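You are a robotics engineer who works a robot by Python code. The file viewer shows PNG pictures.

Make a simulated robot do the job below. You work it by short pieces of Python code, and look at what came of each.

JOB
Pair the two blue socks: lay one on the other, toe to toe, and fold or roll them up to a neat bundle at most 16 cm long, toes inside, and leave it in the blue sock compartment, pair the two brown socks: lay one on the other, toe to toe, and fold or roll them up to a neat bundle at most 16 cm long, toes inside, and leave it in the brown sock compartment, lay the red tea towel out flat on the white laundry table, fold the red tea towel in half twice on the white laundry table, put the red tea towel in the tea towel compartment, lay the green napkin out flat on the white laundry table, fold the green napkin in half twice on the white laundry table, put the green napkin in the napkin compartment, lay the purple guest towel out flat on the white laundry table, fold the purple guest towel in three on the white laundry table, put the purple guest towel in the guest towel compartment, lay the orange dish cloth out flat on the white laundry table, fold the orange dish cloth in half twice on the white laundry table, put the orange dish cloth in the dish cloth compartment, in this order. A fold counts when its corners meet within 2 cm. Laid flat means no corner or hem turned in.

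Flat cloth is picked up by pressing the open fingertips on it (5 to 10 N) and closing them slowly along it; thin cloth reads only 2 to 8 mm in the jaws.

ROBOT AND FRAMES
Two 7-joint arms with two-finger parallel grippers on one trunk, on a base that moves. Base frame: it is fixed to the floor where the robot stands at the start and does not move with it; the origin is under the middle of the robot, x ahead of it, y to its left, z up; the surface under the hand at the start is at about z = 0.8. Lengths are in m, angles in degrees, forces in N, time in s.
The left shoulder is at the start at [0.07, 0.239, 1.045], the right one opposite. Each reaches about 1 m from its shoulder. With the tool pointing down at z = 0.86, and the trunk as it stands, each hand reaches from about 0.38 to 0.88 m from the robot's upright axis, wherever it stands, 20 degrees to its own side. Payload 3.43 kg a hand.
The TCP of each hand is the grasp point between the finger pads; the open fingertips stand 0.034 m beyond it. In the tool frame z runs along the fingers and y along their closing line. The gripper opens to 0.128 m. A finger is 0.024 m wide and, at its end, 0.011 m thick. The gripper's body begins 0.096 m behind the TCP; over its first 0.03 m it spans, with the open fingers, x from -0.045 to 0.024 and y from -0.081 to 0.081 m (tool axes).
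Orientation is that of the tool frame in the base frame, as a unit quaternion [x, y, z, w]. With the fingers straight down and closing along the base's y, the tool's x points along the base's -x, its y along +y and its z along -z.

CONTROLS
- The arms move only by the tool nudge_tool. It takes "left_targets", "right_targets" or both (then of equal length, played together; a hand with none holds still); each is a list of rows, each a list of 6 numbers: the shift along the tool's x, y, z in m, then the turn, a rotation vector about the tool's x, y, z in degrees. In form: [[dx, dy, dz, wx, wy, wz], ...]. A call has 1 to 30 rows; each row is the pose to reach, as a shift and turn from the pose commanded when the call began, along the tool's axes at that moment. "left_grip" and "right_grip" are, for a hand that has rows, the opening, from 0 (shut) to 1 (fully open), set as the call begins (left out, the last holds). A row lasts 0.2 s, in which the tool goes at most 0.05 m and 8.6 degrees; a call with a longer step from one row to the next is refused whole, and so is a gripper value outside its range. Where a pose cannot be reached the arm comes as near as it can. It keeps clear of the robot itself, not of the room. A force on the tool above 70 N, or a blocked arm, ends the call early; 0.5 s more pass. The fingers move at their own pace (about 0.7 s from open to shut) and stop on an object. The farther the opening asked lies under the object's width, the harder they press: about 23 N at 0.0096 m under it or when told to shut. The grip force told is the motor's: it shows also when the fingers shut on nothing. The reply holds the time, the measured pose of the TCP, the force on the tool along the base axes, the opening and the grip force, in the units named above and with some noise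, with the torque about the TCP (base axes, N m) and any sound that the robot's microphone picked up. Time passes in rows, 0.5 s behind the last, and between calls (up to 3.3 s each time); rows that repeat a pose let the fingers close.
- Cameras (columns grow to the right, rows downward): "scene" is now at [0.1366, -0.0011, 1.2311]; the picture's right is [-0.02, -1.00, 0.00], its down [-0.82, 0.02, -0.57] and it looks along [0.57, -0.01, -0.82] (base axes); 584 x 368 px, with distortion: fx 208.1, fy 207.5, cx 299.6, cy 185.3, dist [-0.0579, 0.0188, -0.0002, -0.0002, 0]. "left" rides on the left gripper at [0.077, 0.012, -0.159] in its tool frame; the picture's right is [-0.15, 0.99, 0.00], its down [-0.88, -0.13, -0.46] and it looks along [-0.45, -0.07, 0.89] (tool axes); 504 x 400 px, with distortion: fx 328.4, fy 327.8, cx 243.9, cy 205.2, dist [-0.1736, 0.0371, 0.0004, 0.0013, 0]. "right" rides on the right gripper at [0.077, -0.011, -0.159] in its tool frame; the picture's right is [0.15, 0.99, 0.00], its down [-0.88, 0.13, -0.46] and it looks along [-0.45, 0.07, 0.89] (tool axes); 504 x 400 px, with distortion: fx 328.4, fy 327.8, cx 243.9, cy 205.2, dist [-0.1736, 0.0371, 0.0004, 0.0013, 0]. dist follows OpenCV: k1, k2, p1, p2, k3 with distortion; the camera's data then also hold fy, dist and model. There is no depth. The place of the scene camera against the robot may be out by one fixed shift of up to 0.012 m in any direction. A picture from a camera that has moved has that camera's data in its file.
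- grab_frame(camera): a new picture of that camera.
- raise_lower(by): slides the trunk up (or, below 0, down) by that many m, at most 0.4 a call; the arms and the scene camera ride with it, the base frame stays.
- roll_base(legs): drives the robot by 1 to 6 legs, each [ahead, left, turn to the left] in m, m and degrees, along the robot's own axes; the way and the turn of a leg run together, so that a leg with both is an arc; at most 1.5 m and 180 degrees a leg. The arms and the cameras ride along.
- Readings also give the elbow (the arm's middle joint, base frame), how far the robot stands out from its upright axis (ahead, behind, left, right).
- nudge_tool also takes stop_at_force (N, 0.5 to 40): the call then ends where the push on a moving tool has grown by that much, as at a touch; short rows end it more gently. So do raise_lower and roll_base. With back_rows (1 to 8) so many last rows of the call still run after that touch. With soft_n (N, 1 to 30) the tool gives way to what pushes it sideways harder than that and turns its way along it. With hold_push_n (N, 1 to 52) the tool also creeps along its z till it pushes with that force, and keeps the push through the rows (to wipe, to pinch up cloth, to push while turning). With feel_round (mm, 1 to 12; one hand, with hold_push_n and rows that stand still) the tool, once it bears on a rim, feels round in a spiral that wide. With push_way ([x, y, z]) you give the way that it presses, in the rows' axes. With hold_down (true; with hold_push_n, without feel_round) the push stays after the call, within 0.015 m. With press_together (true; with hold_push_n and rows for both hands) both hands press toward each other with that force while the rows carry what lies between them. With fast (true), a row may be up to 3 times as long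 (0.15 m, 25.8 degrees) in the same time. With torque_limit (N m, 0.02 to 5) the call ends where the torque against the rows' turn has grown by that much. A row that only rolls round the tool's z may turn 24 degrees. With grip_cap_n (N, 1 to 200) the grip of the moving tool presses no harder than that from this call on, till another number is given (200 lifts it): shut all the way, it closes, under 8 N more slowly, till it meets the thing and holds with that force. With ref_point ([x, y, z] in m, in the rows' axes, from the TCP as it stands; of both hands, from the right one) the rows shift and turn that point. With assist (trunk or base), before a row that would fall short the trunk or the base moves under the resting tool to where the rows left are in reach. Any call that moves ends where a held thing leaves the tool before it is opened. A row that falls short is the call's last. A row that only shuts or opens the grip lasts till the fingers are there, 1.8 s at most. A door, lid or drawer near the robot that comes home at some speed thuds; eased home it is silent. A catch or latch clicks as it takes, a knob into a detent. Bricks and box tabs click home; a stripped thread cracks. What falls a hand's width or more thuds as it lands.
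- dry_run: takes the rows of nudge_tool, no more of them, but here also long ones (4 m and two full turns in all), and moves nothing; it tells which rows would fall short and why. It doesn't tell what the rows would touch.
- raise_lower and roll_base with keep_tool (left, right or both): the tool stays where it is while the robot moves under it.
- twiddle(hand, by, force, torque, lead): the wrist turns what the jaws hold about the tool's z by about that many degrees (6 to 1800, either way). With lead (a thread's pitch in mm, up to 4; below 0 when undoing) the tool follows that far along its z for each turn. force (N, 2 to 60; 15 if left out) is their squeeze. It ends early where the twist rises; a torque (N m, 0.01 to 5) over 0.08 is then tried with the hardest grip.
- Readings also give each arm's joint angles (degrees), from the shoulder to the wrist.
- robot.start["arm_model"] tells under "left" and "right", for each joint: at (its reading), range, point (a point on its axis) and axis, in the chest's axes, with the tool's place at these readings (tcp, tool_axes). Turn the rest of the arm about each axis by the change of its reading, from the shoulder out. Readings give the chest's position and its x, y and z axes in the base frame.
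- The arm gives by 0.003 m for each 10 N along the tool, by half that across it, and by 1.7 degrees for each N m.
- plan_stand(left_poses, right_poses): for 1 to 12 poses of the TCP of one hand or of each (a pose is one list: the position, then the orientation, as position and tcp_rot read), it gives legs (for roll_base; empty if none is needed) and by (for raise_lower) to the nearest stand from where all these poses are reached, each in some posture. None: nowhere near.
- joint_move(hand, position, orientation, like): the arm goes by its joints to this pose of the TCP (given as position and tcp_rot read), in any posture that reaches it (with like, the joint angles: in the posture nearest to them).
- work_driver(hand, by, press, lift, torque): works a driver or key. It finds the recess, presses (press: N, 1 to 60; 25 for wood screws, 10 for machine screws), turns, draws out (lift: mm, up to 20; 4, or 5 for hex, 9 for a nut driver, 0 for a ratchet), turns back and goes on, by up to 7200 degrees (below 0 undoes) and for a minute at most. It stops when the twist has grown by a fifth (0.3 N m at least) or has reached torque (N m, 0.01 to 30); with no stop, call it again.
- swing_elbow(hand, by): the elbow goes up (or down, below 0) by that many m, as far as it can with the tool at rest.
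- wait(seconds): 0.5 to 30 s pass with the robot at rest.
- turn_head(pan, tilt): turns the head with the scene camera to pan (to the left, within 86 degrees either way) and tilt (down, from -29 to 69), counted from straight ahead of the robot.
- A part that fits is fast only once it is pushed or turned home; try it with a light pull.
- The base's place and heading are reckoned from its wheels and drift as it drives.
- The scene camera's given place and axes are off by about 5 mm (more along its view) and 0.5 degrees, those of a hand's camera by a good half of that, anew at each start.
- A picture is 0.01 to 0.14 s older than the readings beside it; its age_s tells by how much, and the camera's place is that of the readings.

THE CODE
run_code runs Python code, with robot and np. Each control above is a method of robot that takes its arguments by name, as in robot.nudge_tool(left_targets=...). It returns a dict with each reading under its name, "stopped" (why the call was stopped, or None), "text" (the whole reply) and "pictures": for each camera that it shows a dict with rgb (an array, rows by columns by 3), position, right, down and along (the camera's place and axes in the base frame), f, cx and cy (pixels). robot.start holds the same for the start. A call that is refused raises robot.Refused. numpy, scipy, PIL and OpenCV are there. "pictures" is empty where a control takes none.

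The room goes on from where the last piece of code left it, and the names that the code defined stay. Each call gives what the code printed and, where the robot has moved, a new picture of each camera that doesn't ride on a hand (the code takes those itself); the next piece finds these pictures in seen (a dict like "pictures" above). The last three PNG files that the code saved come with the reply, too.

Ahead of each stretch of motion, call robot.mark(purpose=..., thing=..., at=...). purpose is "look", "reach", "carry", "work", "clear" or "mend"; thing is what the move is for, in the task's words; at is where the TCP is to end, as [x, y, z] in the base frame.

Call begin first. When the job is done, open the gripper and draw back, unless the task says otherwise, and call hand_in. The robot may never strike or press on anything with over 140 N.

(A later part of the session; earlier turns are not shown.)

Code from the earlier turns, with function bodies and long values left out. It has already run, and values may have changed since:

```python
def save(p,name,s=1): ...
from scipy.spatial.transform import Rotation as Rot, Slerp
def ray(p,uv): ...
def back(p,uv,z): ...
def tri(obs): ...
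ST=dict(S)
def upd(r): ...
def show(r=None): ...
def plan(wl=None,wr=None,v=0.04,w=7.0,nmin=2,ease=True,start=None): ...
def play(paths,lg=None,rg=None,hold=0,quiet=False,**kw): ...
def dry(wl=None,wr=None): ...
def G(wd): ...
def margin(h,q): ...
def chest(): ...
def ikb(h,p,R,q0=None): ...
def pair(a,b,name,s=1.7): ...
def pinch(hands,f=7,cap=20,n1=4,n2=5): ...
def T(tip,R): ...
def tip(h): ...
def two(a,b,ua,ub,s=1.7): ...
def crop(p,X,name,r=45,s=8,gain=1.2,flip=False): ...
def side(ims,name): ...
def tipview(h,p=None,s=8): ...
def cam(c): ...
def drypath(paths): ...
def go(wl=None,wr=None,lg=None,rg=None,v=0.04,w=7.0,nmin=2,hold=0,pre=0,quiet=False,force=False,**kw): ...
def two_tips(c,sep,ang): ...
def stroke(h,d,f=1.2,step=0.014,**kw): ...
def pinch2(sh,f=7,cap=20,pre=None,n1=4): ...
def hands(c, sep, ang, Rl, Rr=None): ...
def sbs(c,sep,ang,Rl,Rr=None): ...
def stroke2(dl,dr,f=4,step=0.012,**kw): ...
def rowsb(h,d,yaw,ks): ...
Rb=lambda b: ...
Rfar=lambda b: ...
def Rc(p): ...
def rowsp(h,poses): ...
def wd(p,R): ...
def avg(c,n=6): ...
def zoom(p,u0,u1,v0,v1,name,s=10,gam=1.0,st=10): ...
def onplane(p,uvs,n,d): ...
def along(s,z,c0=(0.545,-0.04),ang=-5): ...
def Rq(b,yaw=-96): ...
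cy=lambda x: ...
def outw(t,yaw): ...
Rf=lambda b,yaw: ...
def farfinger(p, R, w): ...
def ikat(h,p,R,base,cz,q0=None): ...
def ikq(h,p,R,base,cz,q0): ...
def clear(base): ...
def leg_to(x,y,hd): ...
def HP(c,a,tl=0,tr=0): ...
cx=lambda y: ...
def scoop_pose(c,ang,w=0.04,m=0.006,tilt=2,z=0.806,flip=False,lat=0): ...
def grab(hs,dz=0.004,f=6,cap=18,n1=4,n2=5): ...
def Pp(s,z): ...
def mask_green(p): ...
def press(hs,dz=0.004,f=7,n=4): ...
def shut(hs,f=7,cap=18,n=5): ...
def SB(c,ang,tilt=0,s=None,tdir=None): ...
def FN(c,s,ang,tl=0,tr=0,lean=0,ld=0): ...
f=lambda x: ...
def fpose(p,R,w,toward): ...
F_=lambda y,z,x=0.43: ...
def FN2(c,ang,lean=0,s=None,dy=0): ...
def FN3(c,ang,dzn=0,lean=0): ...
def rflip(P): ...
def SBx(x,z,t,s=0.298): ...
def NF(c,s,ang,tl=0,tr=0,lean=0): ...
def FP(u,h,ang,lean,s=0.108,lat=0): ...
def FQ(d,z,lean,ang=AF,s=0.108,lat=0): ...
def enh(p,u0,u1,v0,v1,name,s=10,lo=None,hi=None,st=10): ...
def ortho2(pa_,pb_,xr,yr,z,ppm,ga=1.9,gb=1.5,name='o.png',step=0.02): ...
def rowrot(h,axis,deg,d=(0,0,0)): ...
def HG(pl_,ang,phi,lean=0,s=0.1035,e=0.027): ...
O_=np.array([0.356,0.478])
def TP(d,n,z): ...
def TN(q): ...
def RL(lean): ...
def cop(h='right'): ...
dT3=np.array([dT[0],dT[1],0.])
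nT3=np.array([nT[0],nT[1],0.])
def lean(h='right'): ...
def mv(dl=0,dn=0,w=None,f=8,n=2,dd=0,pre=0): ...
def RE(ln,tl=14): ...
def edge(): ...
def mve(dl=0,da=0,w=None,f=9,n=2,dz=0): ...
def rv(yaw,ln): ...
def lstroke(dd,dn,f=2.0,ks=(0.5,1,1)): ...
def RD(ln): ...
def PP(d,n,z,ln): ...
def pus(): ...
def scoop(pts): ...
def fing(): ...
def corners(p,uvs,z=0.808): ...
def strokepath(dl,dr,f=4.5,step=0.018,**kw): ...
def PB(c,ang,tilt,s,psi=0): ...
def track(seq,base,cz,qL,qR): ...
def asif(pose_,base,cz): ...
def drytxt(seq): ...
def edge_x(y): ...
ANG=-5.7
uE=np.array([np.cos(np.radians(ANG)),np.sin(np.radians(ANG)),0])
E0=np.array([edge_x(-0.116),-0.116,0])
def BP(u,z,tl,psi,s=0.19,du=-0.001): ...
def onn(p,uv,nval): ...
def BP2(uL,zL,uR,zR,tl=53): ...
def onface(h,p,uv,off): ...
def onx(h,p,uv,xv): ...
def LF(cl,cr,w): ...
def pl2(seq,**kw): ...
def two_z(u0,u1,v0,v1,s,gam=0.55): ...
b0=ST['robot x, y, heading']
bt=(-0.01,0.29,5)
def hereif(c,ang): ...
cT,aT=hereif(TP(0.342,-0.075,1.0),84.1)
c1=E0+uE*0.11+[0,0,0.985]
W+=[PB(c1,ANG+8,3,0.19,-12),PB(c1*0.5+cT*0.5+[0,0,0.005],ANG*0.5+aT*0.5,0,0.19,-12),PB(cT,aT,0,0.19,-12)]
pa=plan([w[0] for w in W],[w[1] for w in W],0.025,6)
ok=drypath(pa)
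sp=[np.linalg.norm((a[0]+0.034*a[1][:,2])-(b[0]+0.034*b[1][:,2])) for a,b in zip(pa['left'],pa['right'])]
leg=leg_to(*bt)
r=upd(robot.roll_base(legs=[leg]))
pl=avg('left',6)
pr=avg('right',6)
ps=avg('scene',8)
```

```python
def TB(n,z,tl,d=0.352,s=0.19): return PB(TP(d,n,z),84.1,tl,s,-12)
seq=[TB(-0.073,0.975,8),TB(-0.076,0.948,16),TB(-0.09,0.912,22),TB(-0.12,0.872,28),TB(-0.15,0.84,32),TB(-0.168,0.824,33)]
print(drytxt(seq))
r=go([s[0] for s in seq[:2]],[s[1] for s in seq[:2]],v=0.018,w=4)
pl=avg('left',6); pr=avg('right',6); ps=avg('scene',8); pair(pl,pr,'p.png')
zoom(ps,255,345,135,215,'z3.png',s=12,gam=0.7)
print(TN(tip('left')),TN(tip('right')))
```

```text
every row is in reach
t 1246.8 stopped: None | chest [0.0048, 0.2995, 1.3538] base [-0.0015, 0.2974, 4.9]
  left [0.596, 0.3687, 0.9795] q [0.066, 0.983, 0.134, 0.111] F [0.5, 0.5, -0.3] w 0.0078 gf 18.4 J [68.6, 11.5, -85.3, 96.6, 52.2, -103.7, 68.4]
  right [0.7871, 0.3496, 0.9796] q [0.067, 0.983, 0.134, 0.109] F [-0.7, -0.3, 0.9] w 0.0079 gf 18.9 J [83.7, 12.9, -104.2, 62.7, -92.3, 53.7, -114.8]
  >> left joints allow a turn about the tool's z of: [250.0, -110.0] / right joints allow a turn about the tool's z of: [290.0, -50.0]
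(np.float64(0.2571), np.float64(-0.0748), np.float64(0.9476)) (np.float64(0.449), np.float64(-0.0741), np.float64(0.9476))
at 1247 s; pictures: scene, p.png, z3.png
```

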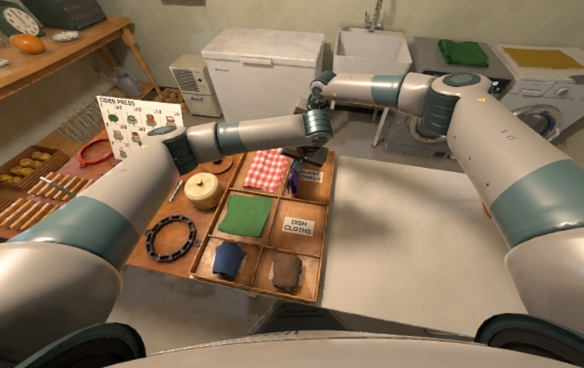

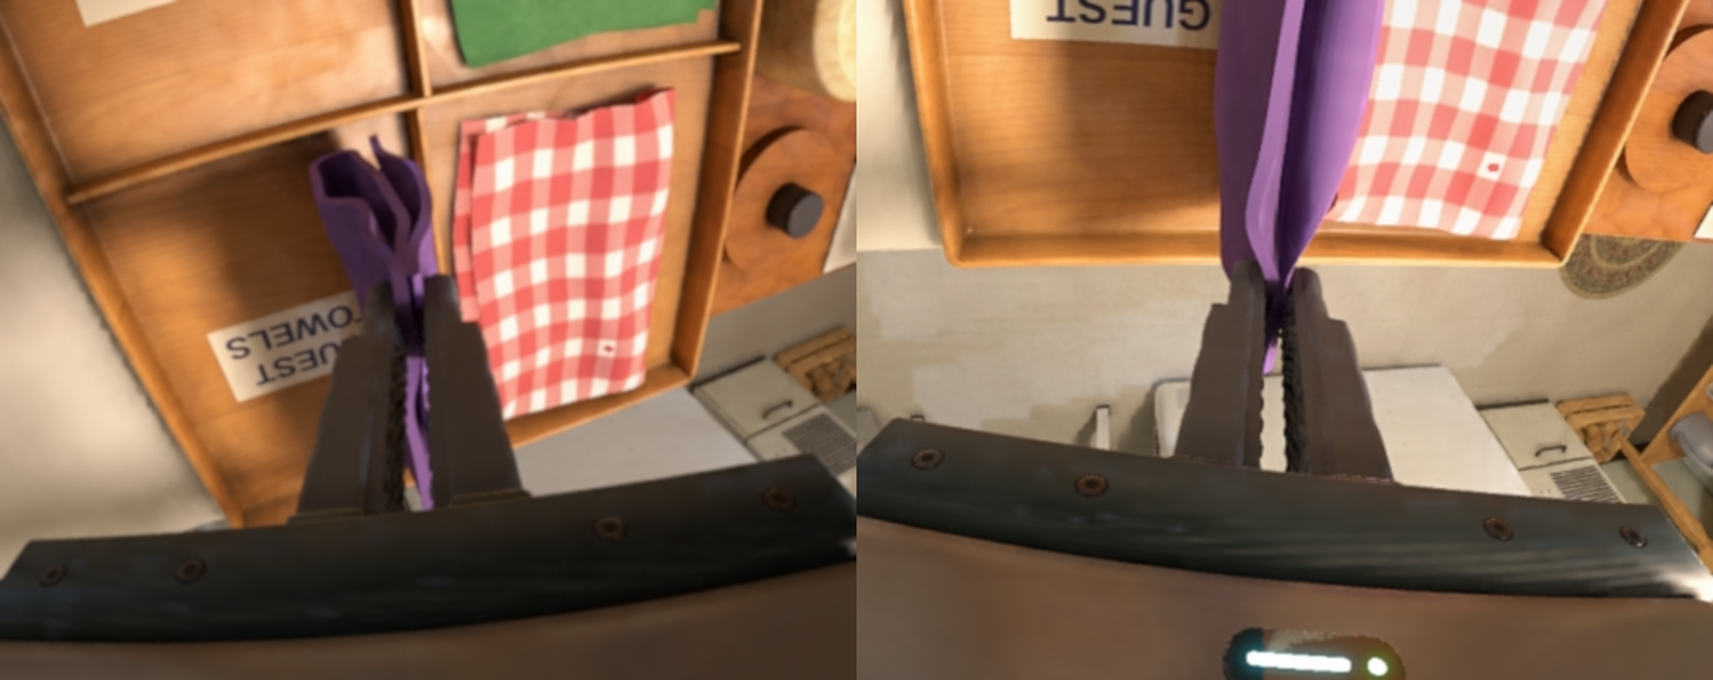

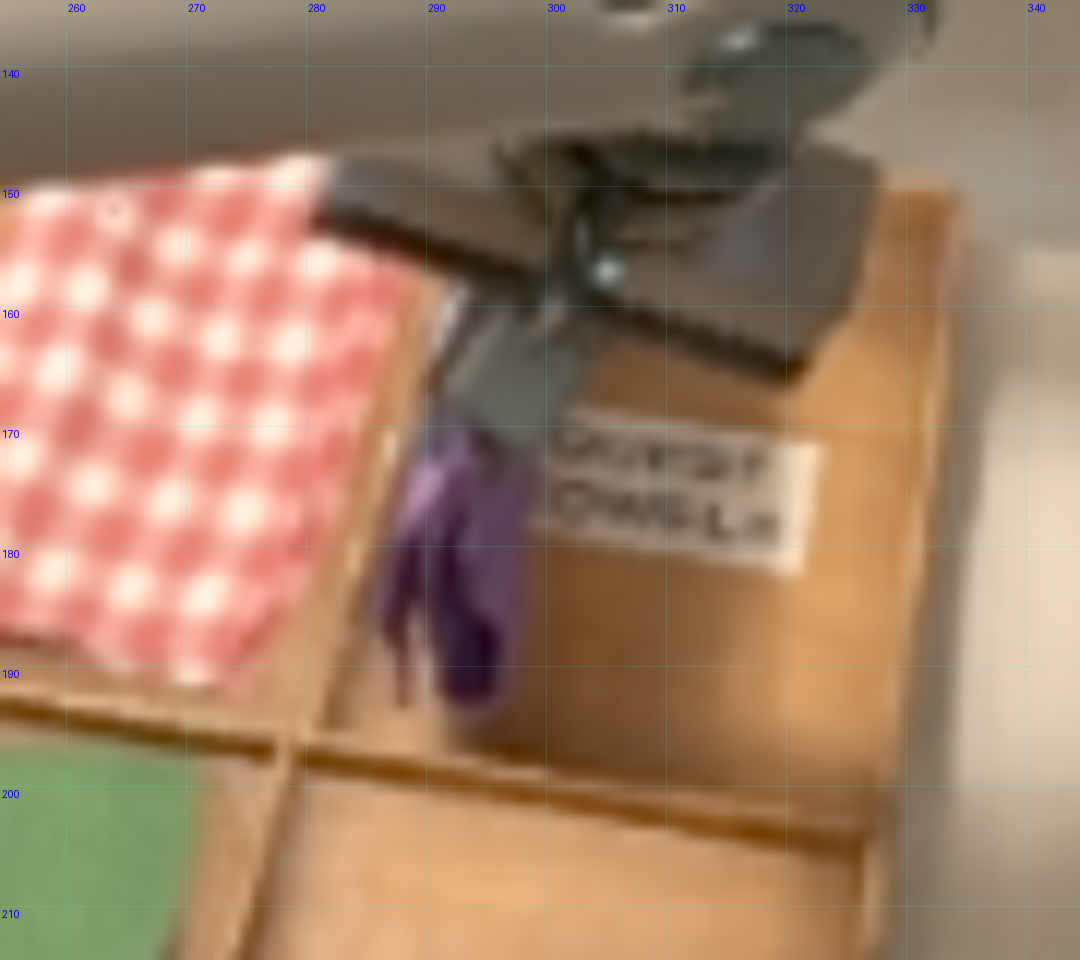

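```python
J=back(pl,[(247.6,57.6)],0.83)[0]; Js=back(ps,[(278.3,196.3)],0.83)[0]; print('junction',TN(J),TN(Js))
ps2=dict(ps); ps2['position']=np.array(ps['position'])+(J-Js)
for n,a,b in [('top corner',(220,79.4),(288,193)),('loop',(205,89),(294,194))]:
    X,e=tri([(pl,a),(ps2,b)]); print(n,TN(X),e)
    for z in (0.82,0.83,0.84): print('   ',TN(back(pl,[a],z)[0]))
print('right wall floor',[TN(x) for x in back(pl,[(52,131),(100,215)],0.806)],[TN(x) for x in back(pr,[(68,136),(56,50)],0.806)])
print('far wall floor',[TN(x) for x in back(pr,[(68,136),(200,136),(400,147)],0.806)])
zoom(pl,160,280,40,170,'z.png',s=8,gam=0.6)
```

```text
junction (np.float64(0.2144), np.float64(-0.0242), np.float64(0.83)) (np.float64(0.2132), np.float64(-0.0206), np.float64(0.83))
top corner (np.float64(0.2184), np.float64(-0.0617), np.float64(0.8606)) [0.0031, 0.0031]
    (np.float64(0.2307), np.float64(-0.0503), np.float64(0.82))
    (np.float64(0.2278), np.float64(-0.0523), np.float64(0.83))
    (np.float64(0.2248), np.float64(-0.0544), np.float64(0.84))
loop (np.float64(0.2281), np.float64(-0.0779), np.float64(0.8444)) [0.0083, 0.0083]
    (np.float64(0.236), np.float64(-0.0658), np.float64(0.82))
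    (np.float64(0.2329), np.float64(-0.0673), np.float64(0.83))
    (np.float64(0.2298), np.float64(-0.0688), np.float64(0.84))
right wall floor [(np.float64(0.2374), np.float64(-0.2136), np.float64(0.806)), (np.float64(0.3429), np.float64(-0.2085), np.float64(0.806))] [(np.float64(0.4971), np.float64(-0.2133), np.float64(0.806)), (np.float64(0.4131), np.float64(-0.2123), np.float64(0.806))]
far wall floor [(np.float64(0.4971), np.float64(-0.2133), np.float64(0.806)), (np.float64(0.4998), np.float64(-0.0807), np.float64(0.806)), (np.float64(0.5107), np.float64(0.1879), np.float64(0.806))]
at 1247 s; pictures: z.png
```

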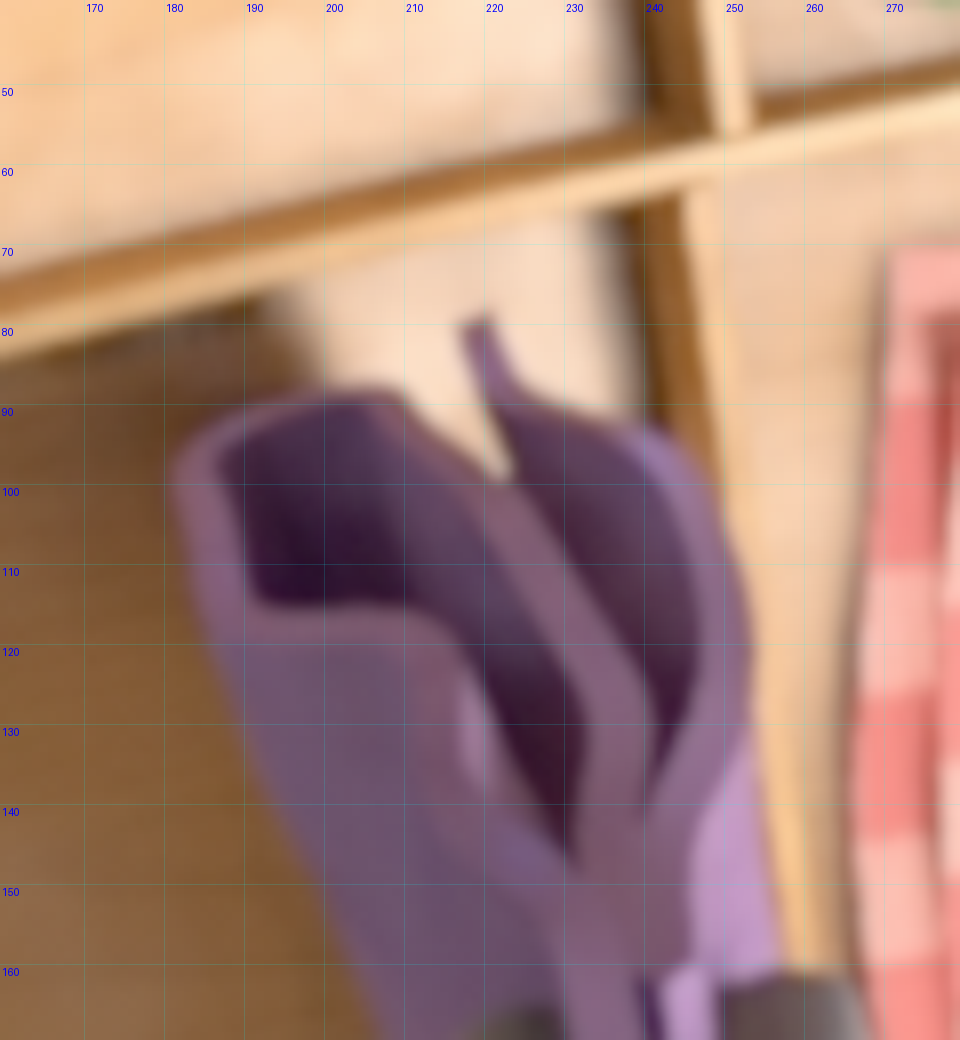

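```python
seq=[TB(n,z,tl,0.3545) for n,z,tl in [(-0.064,0.936,19),(-0.068,0.921,22),(-0.089,0.900,26),(-0.122,0.870,30),(-0.150,0.844,32),(-0.166,0.828,33)]]
r=go([s[0] for s in seq],[s[1] for s in seq],v=0.015,w=4)
pl=avg('left',6); pr=avg('right',6); ps=avg('scene',8); pair(pl,pr,'p.png')
zoom(ps,255,345,135,215,'z3.png',s=12,gam=0.7)
print(TN(tip('left')),TN(tip('right')))
```

```text
t 1250.7 stopped: None | chest [0.0037, 0.299, 1.354] base [-0.0015, 0.2974, 4.9]
  left [0.5864, 0.2694, 0.8576] q [0.08, 0.951, 0.276, 0.113] F [-0.7, 0.2, 1.2] w 0.008 gf 18.6 J [60.7, -12.2, -98.8, 63.7, 41.8, -102.6, 66.6]
  right [0.777, 0.2497, 0.8553] q [0.076, 0.951, 0.277, 0.116] F [0.3, -0.6, -0.2] w 0.0079 gf 18.5 J [66.3, 26.6, -94.6, 62.2, -84.5, 34.7, -138.4]
  >> left joints allow a turn about the tool's z of: [250.0, -130.0] / right joints allow a turn about the tool's z of: [360.0, -30.0]
(np.float64(0.2577), np.float64(-0.1657), np.float64(0.8296)) (np.float64(0.4494), np.float64(-0.1656), np.float64(0.8274))
at 1251 s; pictures: scene, p.png, z3.png
```

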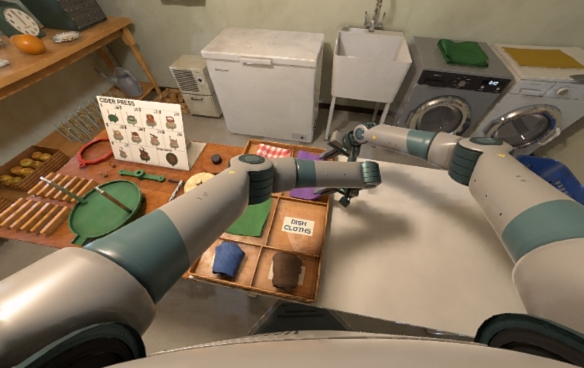

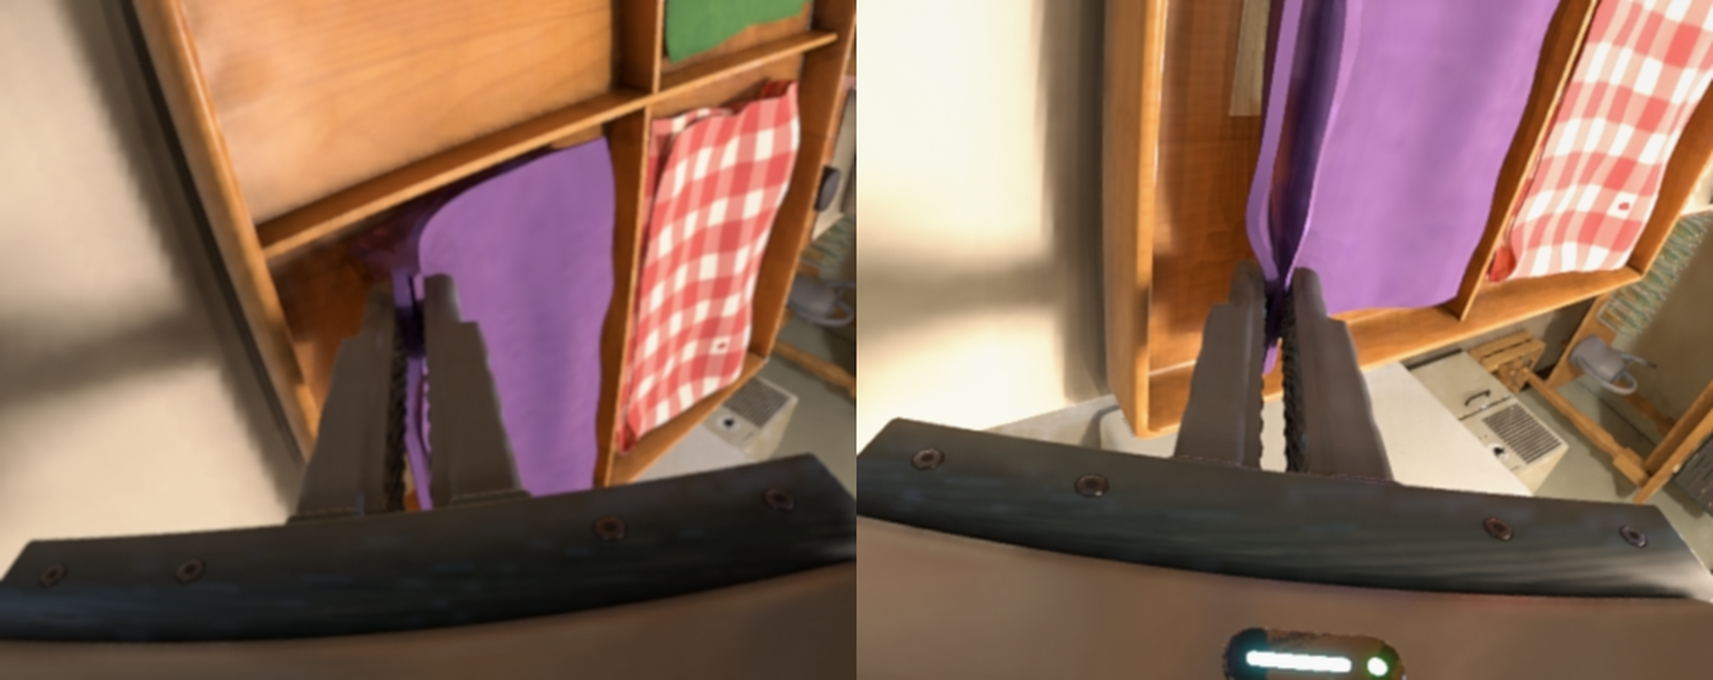

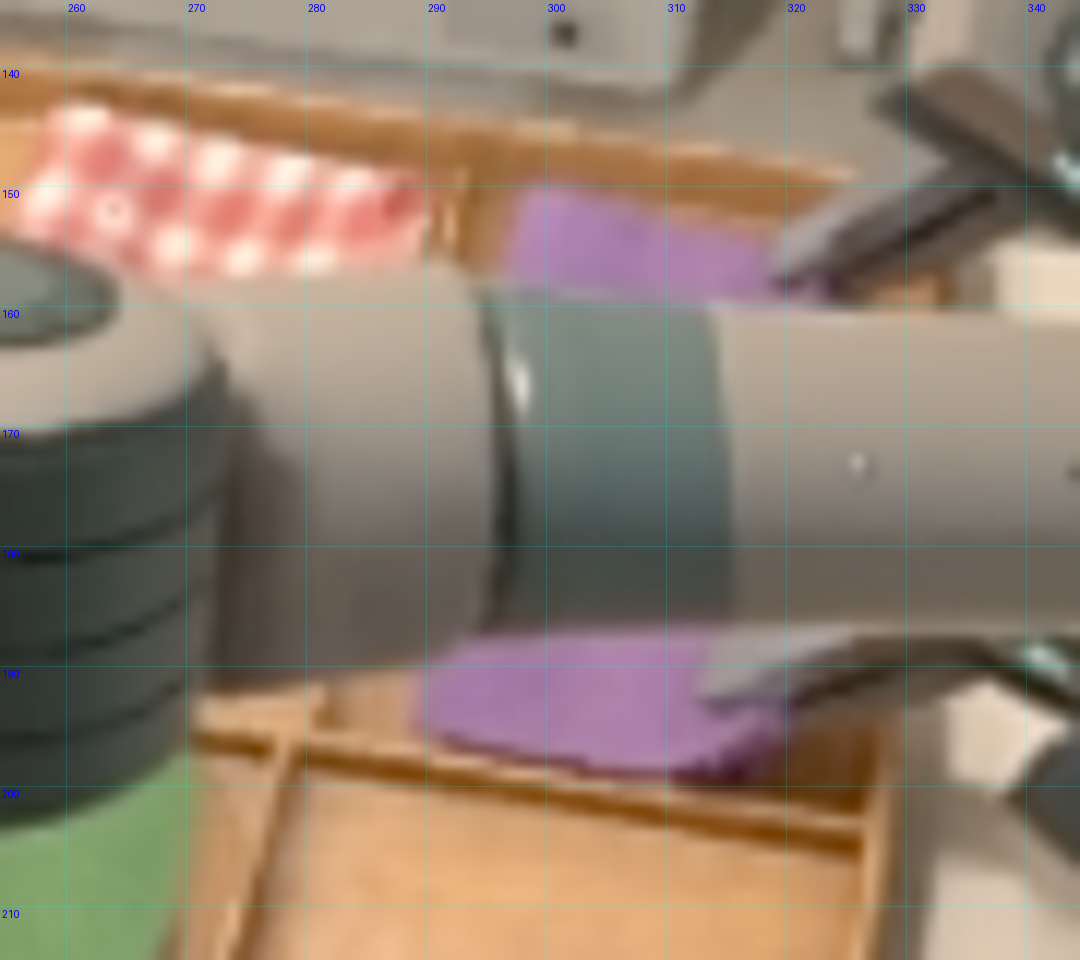

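```python
for z in (0.82,0.83): print(z,TN(back(pl,[(357,82)],z)[0]),TN(back(pr,[(352,175)],z)[0]))
print(tri([(pl,(357,82)),(ps2,(288.7,195))]),tri([(pr,(352,175)),(ps2,(298,150))]))
print(TN(tri([(pl,(357,82)),(ps2,(288.7,195))])[0]),TN(tri([(pr,(352,175)),(ps2,(298,150))])[0]))
pl=avg('left',10); zoom(pl,190,390,50,210,'z.png',s=7,gam=0.5)
zoom(pr,200,400,100,260,'z2.png',s=7,gam=0.6)
```

```text
0.82 (np.float64(0.2317), np.float64(-0.0462), np.float64(0.82)) (np.float64(0.4873), np.float64(-0.0348), np.float64(0.82))
0.83 (np.float64(0.2262), np.float64(-0.0589), np.float64(0.83)) (np.float64(0.4769), np.float64(-0.0507), np.float64(0.83))
(array([0.5722, 0.3903, 0.8351]), [0.0006, 0.0006]) (array([0.8227, 0.3742, 0.8336]), [0.0013, 0.0013])
(np.float64(0.2241), np.float64(-0.065), np.float64(0.8351)) (np.float64(0.4749), np.float64(-0.0552), np.float64(0.8336))
at 1251 s; pictures: z.png, z2.png
```

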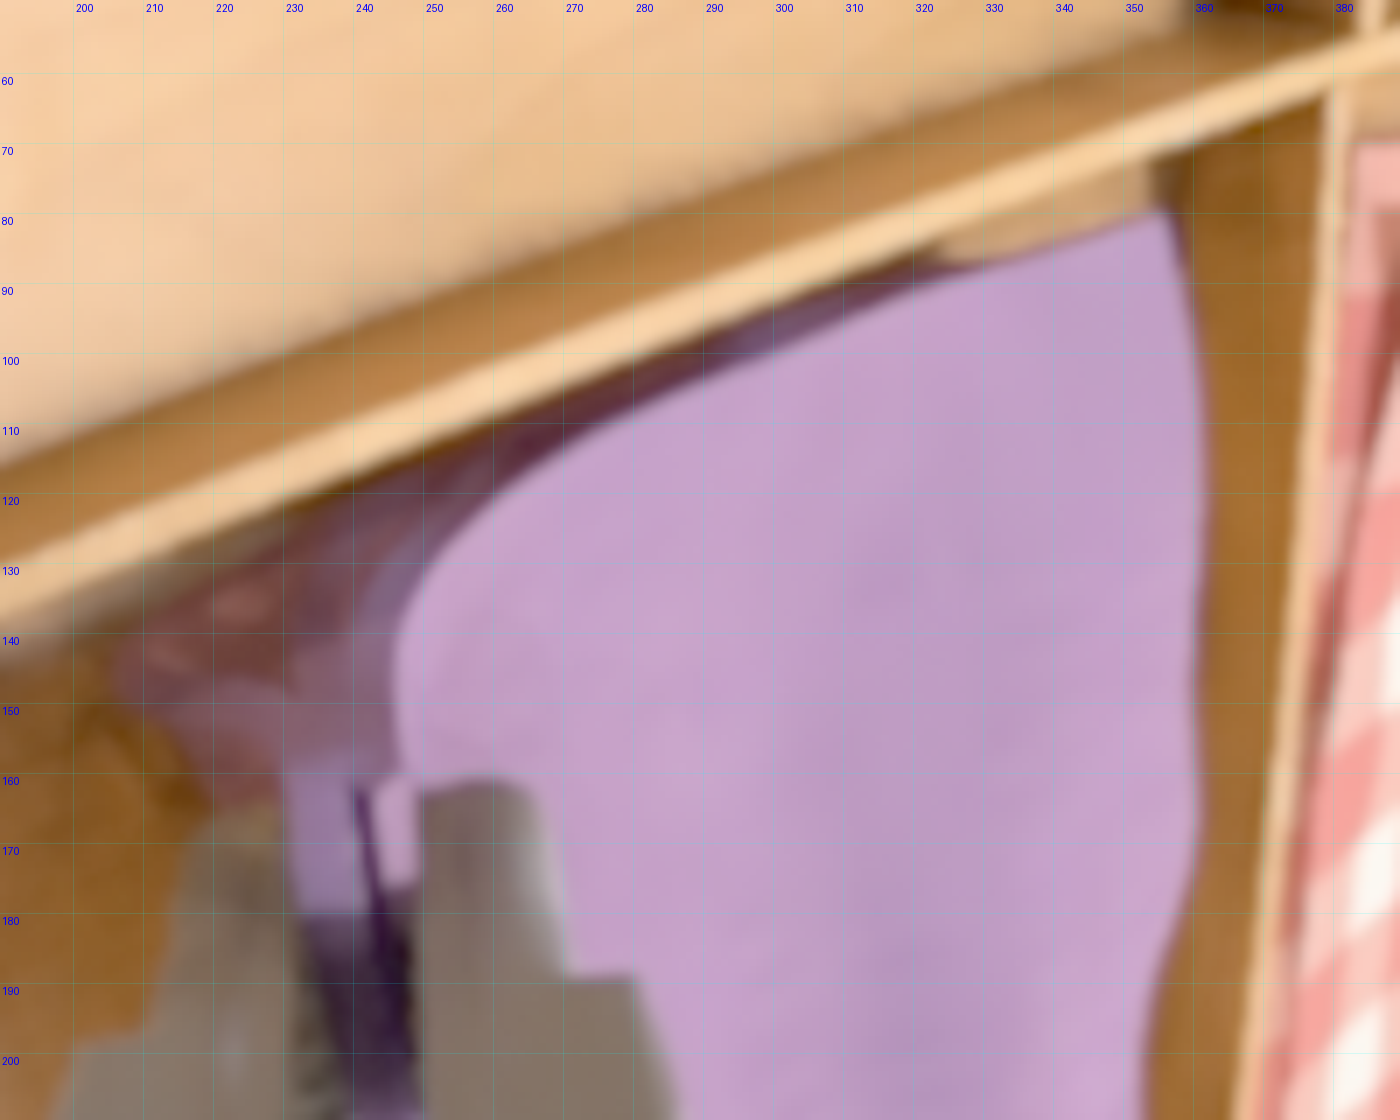

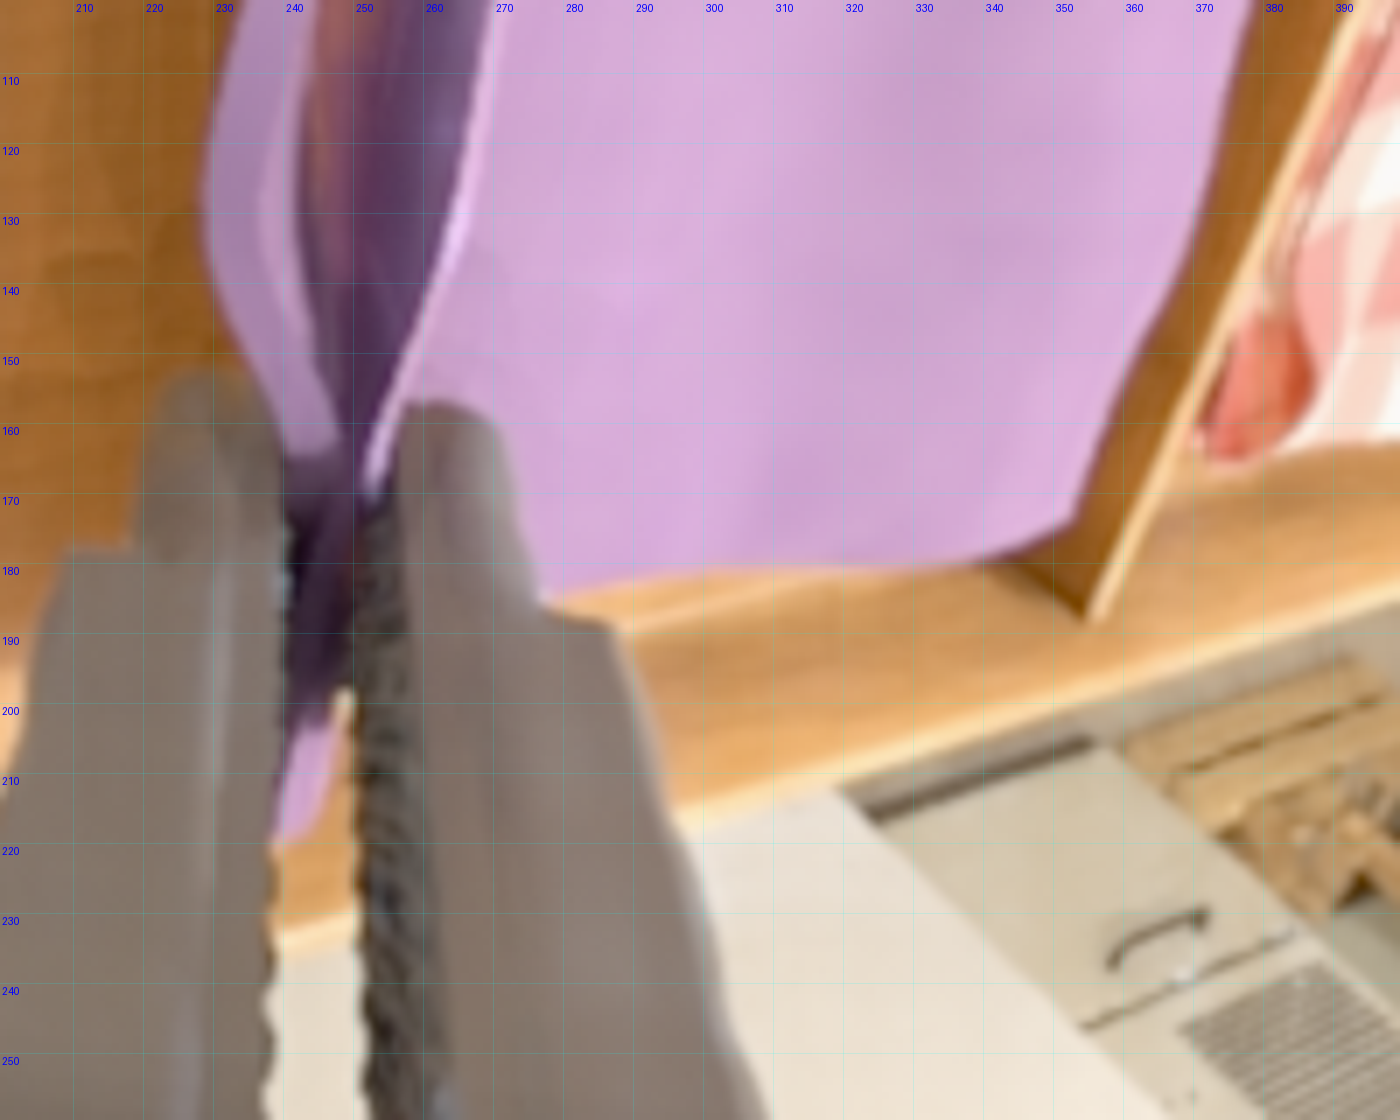

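```python
O3=np.array([O_[0],O_[1],0])
def ond(p,uv,dv):
    v=ray(p,[uv])[0]; o=np.array(p['position']); t=(dv-(o-O3)@dT3)/(v@dT3); X=o+t*v; return round(float((X-O3)@nT3),4),round(float(X[2]),4)
for dv in (0.222,0.228,0.234):
    print(dv,'C',[ond(pl,uv,dv) for uv in [(235,180),(234,158),(225,150),(210,147),(213,138),(232,125)]])
    print('    A',[ond(pl,uv,dv) for uv in [(246,175),(246,150),(252,128),(275,110),(320,89),(356,80)]])
q=dict(pl); a=np.asarray(pl['rgb'],float); q['rgb']=np.clip((a-20)*3.2,0,255)
zoom(q,190,300,90,190,'z.png',s=12,gam=0.8)
print(pl['position'],TN(pl['position']))
```

```text
0.222 C [(-0.1956, 0.8757), (-0.1855, 0.8596), (-0.1841, 0.8494), (-0.1877, 0.8403), (-0.1813, 0.8325), (-0.1653, 0.8272)]
    A [(-0.19, 0.8761), (-0.177, 0.8577), (-0.1603, 0.8399), (-0.1364, 0.8309), (-0.0944, 0.8274), (-0.0658, 0.8344)]
0.228 C [(-0.1914, 0.8676), (-0.1804, 0.8503), (-0.179, 0.8393), (-0.1829, 0.8295), (-0.176, 0.8212), (-0.1588, 0.8155)]
    A [(-0.1854, 0.868), (-0.1714, 0.8483), (-0.1534, 0.8291), (-0.1276, 0.8194), (-0.0824, 0.8156), (-0.0516, 0.8232)]
0.234 C [(-0.1871, 0.8596), (-0.1754, 0.841), (-0.1739, 0.8292), (-0.178, 0.8187), (-0.1706, 0.8098), (-0.1522, 0.8037)]
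    A [(-0.1807, 0.86), (-0.1657, 0.8389), (-0.1464, 0.8183), (-0.1189, 0.8079), (-0.0704, 0.8038), (-0.0374, 0.812)]
[0.4733 0.2138 0.9805] (np.float64(0.1439), np.float64(-0.2507), np.float64(0.9805))
at 1251 s; pictures: z.png
```

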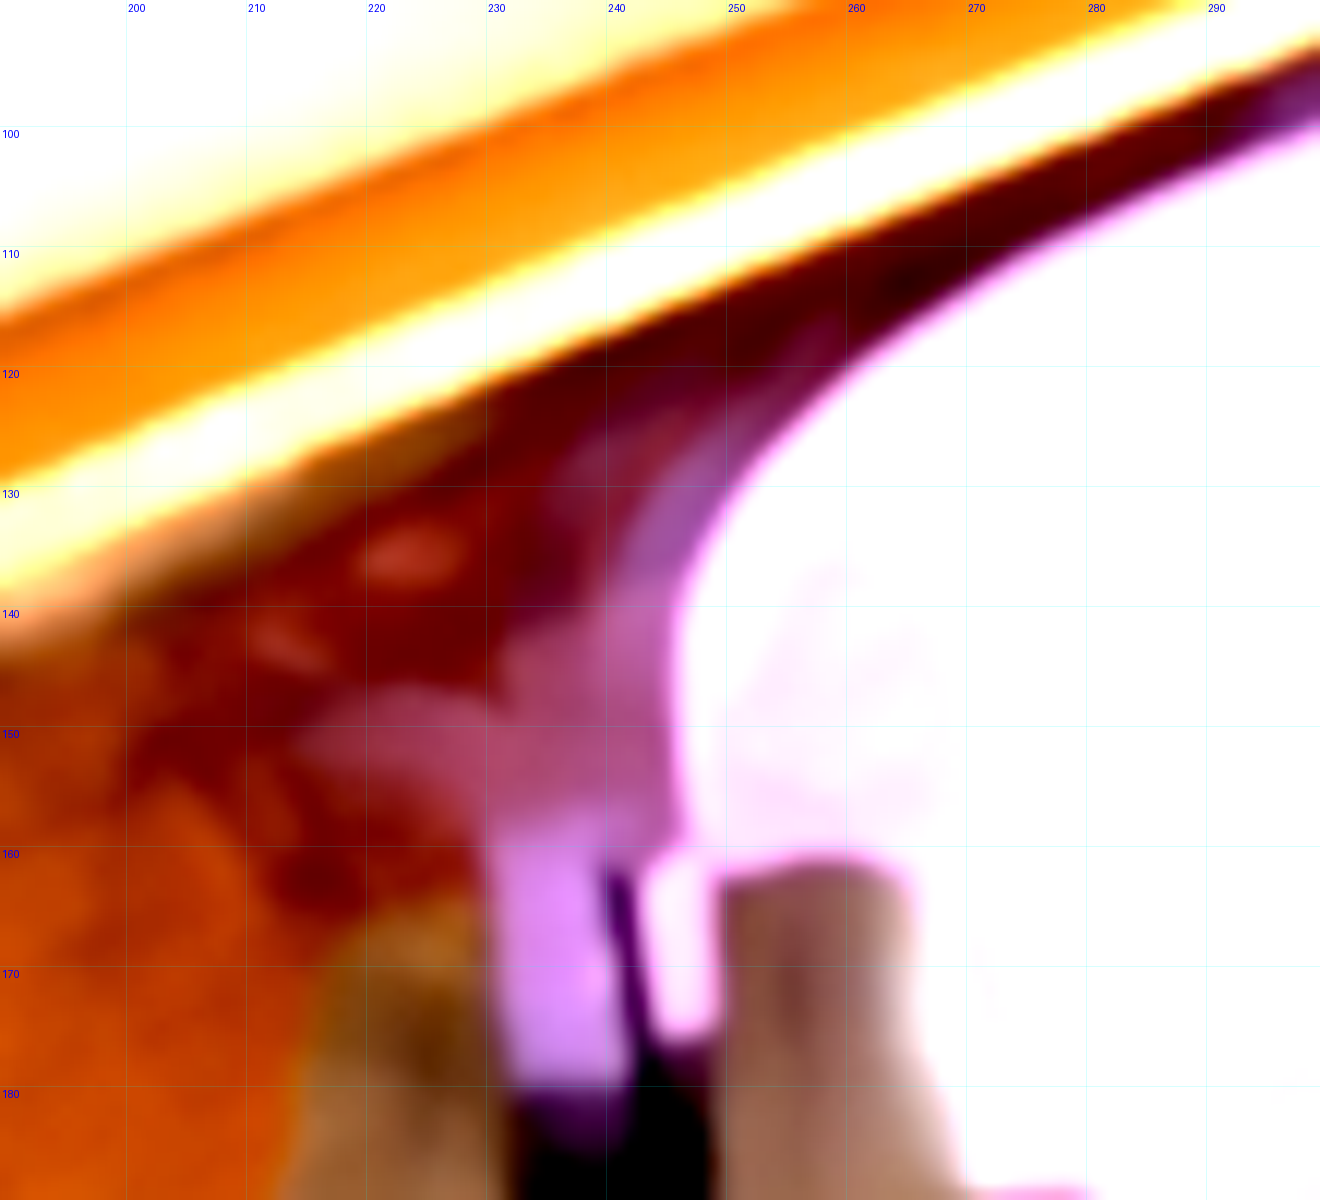

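```python
seq=[TB(n,z,tl,0.3555) for n,z,tl in [(-0.172,0.835,33),(-0.178,0.842,33)]]
r=go([s[0] for s in seq],[s[1] for s in seq],v=0.008,w=4,nmin=3)
pl=avg('left',10); pr=avg('right',6)
q=dict(pl); a=np.asarray(pl['rgb'],float); q['rgb']=np.clip((a-10)*1.8,0,255)
zoom(q,190,390,50,210,'z.png',s=7,gam=0.6)
zoom(pr,200,400,60,230,'z2.png',s=6,gam=0.6)
print(TN(tip('left')),TN(tip('right')))
```

```text
t 1251.9 stopped: None | chest [0.0038, 0.2986, 1.354] base [-0.0015, 0.2974, 4.9]
  left [0.5888, 0.2552, 0.8682] q [0.079, 0.951, 0.276, 0.114] F [1.2, -0.4, -0.2] w 0.0077 gf 18.5 J [61.4, -13.7, -98.0, 62.7, 42.2, -103.5, 66.1]
  right [0.776, 0.2376, 0.8719] q [0.082, 0.951, 0.275, 0.113] F [-0.3, -0.6, -0.3] w 0.0079 gf 18.5 J [67.7, 28.6, -94.8, 64.8, -84.8, 35.8, -136.6]
  >> left joints allow a turn about the tool's z of: [250.0, -120.0] / right joints allow a turn about the tool's z of: [360.0, -30.0]
(np.float64(0.2615), np.float64(-0.1796), np.float64(0.8403)) (np.float64(0.4496), np.float64(-0.1779), np.float64(0.8439))
at 1252 s; pictures: scene, z.png, z2.png
```

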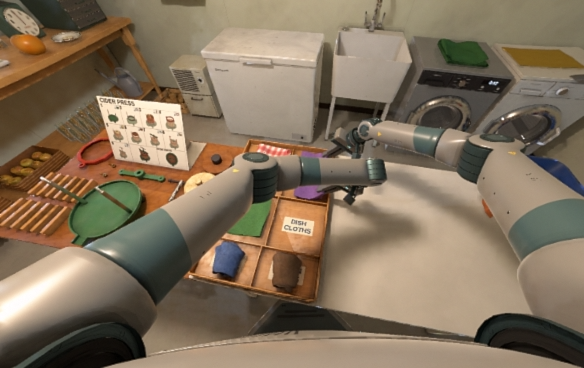

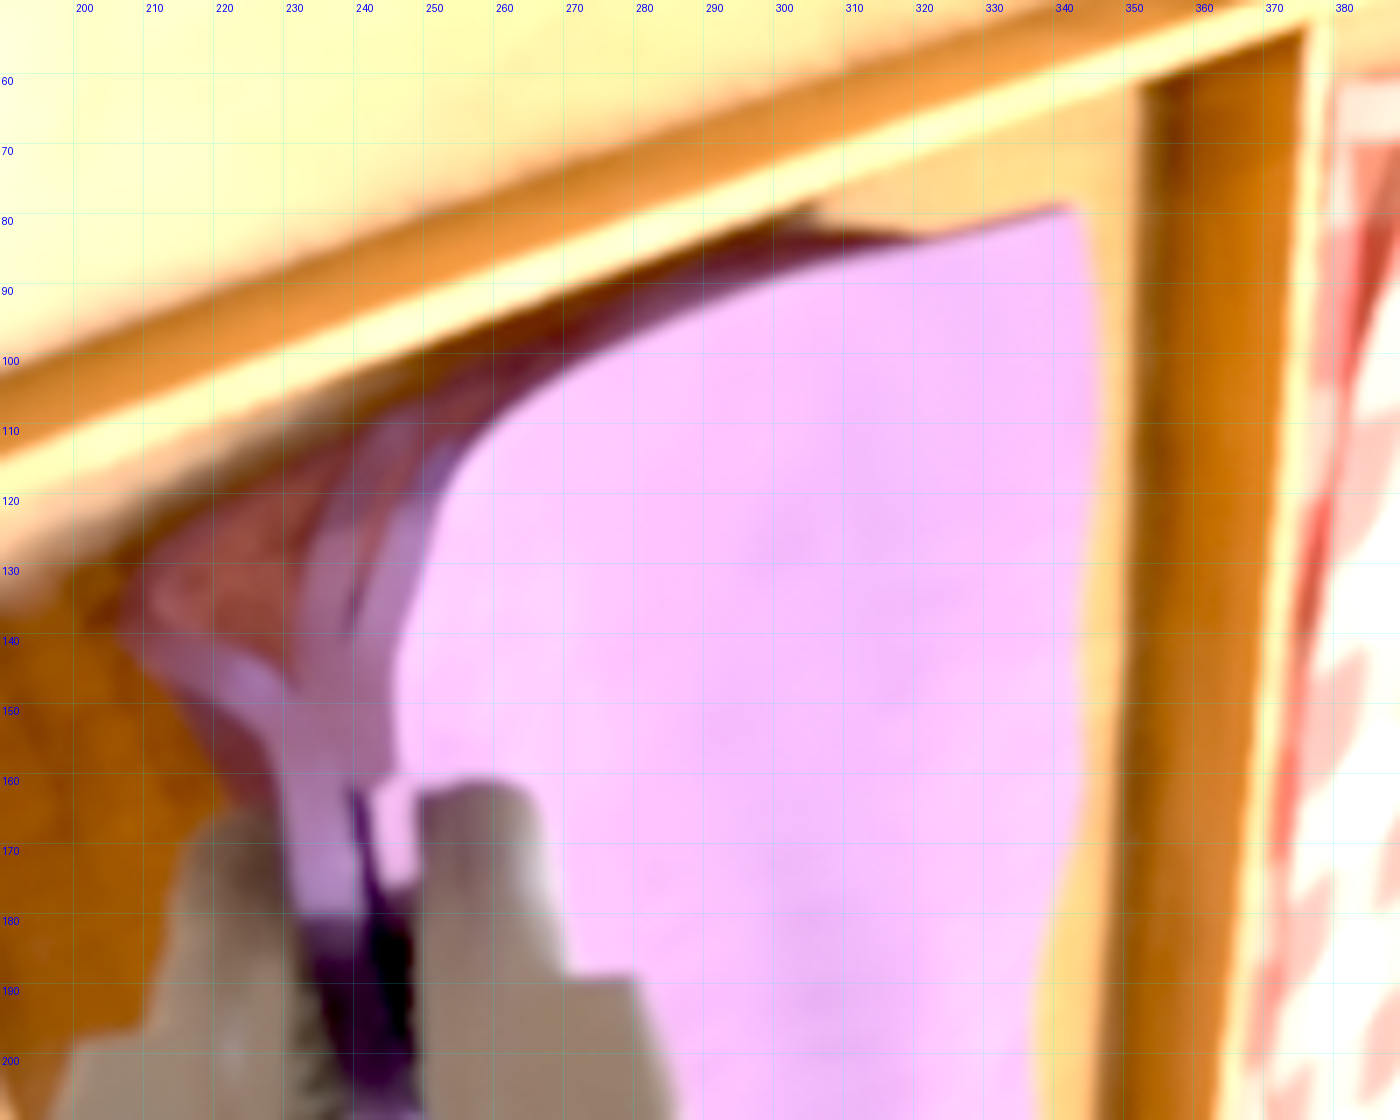

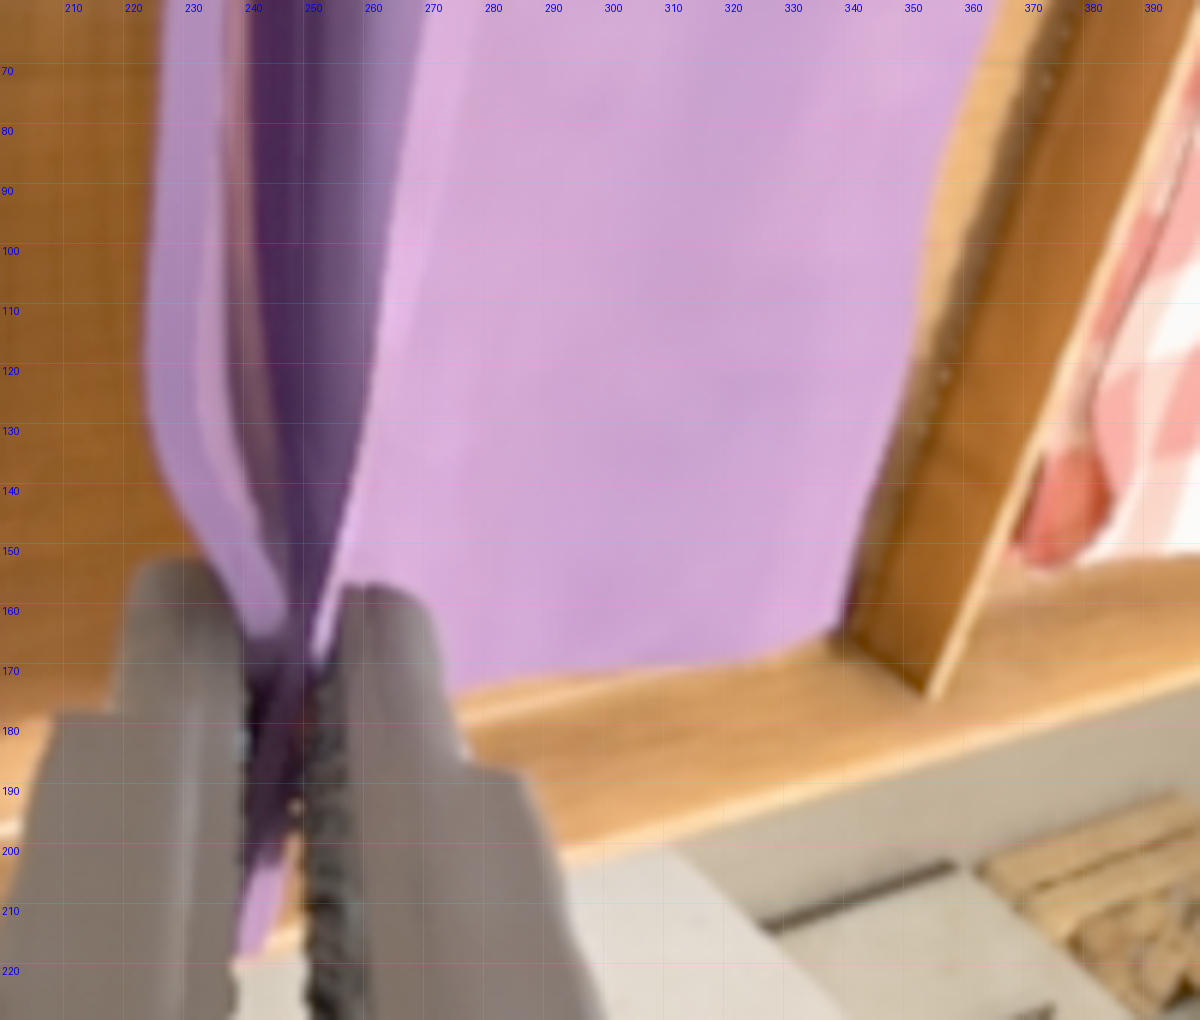

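```python
robot.mark(purpose='mend',thing='purple guest towel',at=[0.59,0.28,0.853])
seq=[TB(n,z,tl,0.3555) for n,z,tl in [(-0.155,0.872,31),(-0.118,0.910,27),(-0.088,0.940,23),(-0.066,0.946,21),(-0.060,0.934,21),(-0.064,0.920,23),(-0.084,0.899,26),(-0.114,0.870,30),(-0.139,0.845,33),(-0.154,0.827,35)]]
r=go([s[0] for s in seq],[s[1] for s in seq],v=0.016,w=4)
pl=avg('left',8); pr=avg('right',6); pair(pl,pr,'p.png')
q=dict(pl); a=np.asarray(pl['rgb'],float); q['rgb']=np.clip((a-10)*1.6,0,255)
zoom(q,190,390,50,210,'z.png',s=7,gam=0.6)
print(TN(tip('left')),TN(tip('right')))
```

```text
t 1256.9 stopped: None | chest [0.0056, 0.2982, 1.3548] base [-0.0015, 0.2974, 4.9]
  left [0.591, 0.2804, 0.8556] q [0.078, 0.945, 0.294, 0.116] F [0.4, -1.5, 0.0] w 0.0077 gf 18.3 J [63.9, -12.5, -105.4, 63.0, 47.6, -100.1, 69.4]
  right [0.7787, 0.2601, 0.8528] q [0.078, 0.945, 0.294, 0.116] F [0.2, 0.0, -0.4] w 0.0079 gf 18.5 J [64.7, 25.5, -92.5, 60.0, -82.1, 34.0, -142.1]
  >> left joints allow a turn about the tool's z of: [250.0, -130.0] / right joints allow a turn about the tool's z of: [360.0, -30.0]
(np.float64(0.2612), np.float64(-0.1532), np.float64(0.8284)) (np.float64(0.45), np.float64(-0.1541), np.float64(0.8256))
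at 1257 s; pictures: scene, p.png, z.png
```

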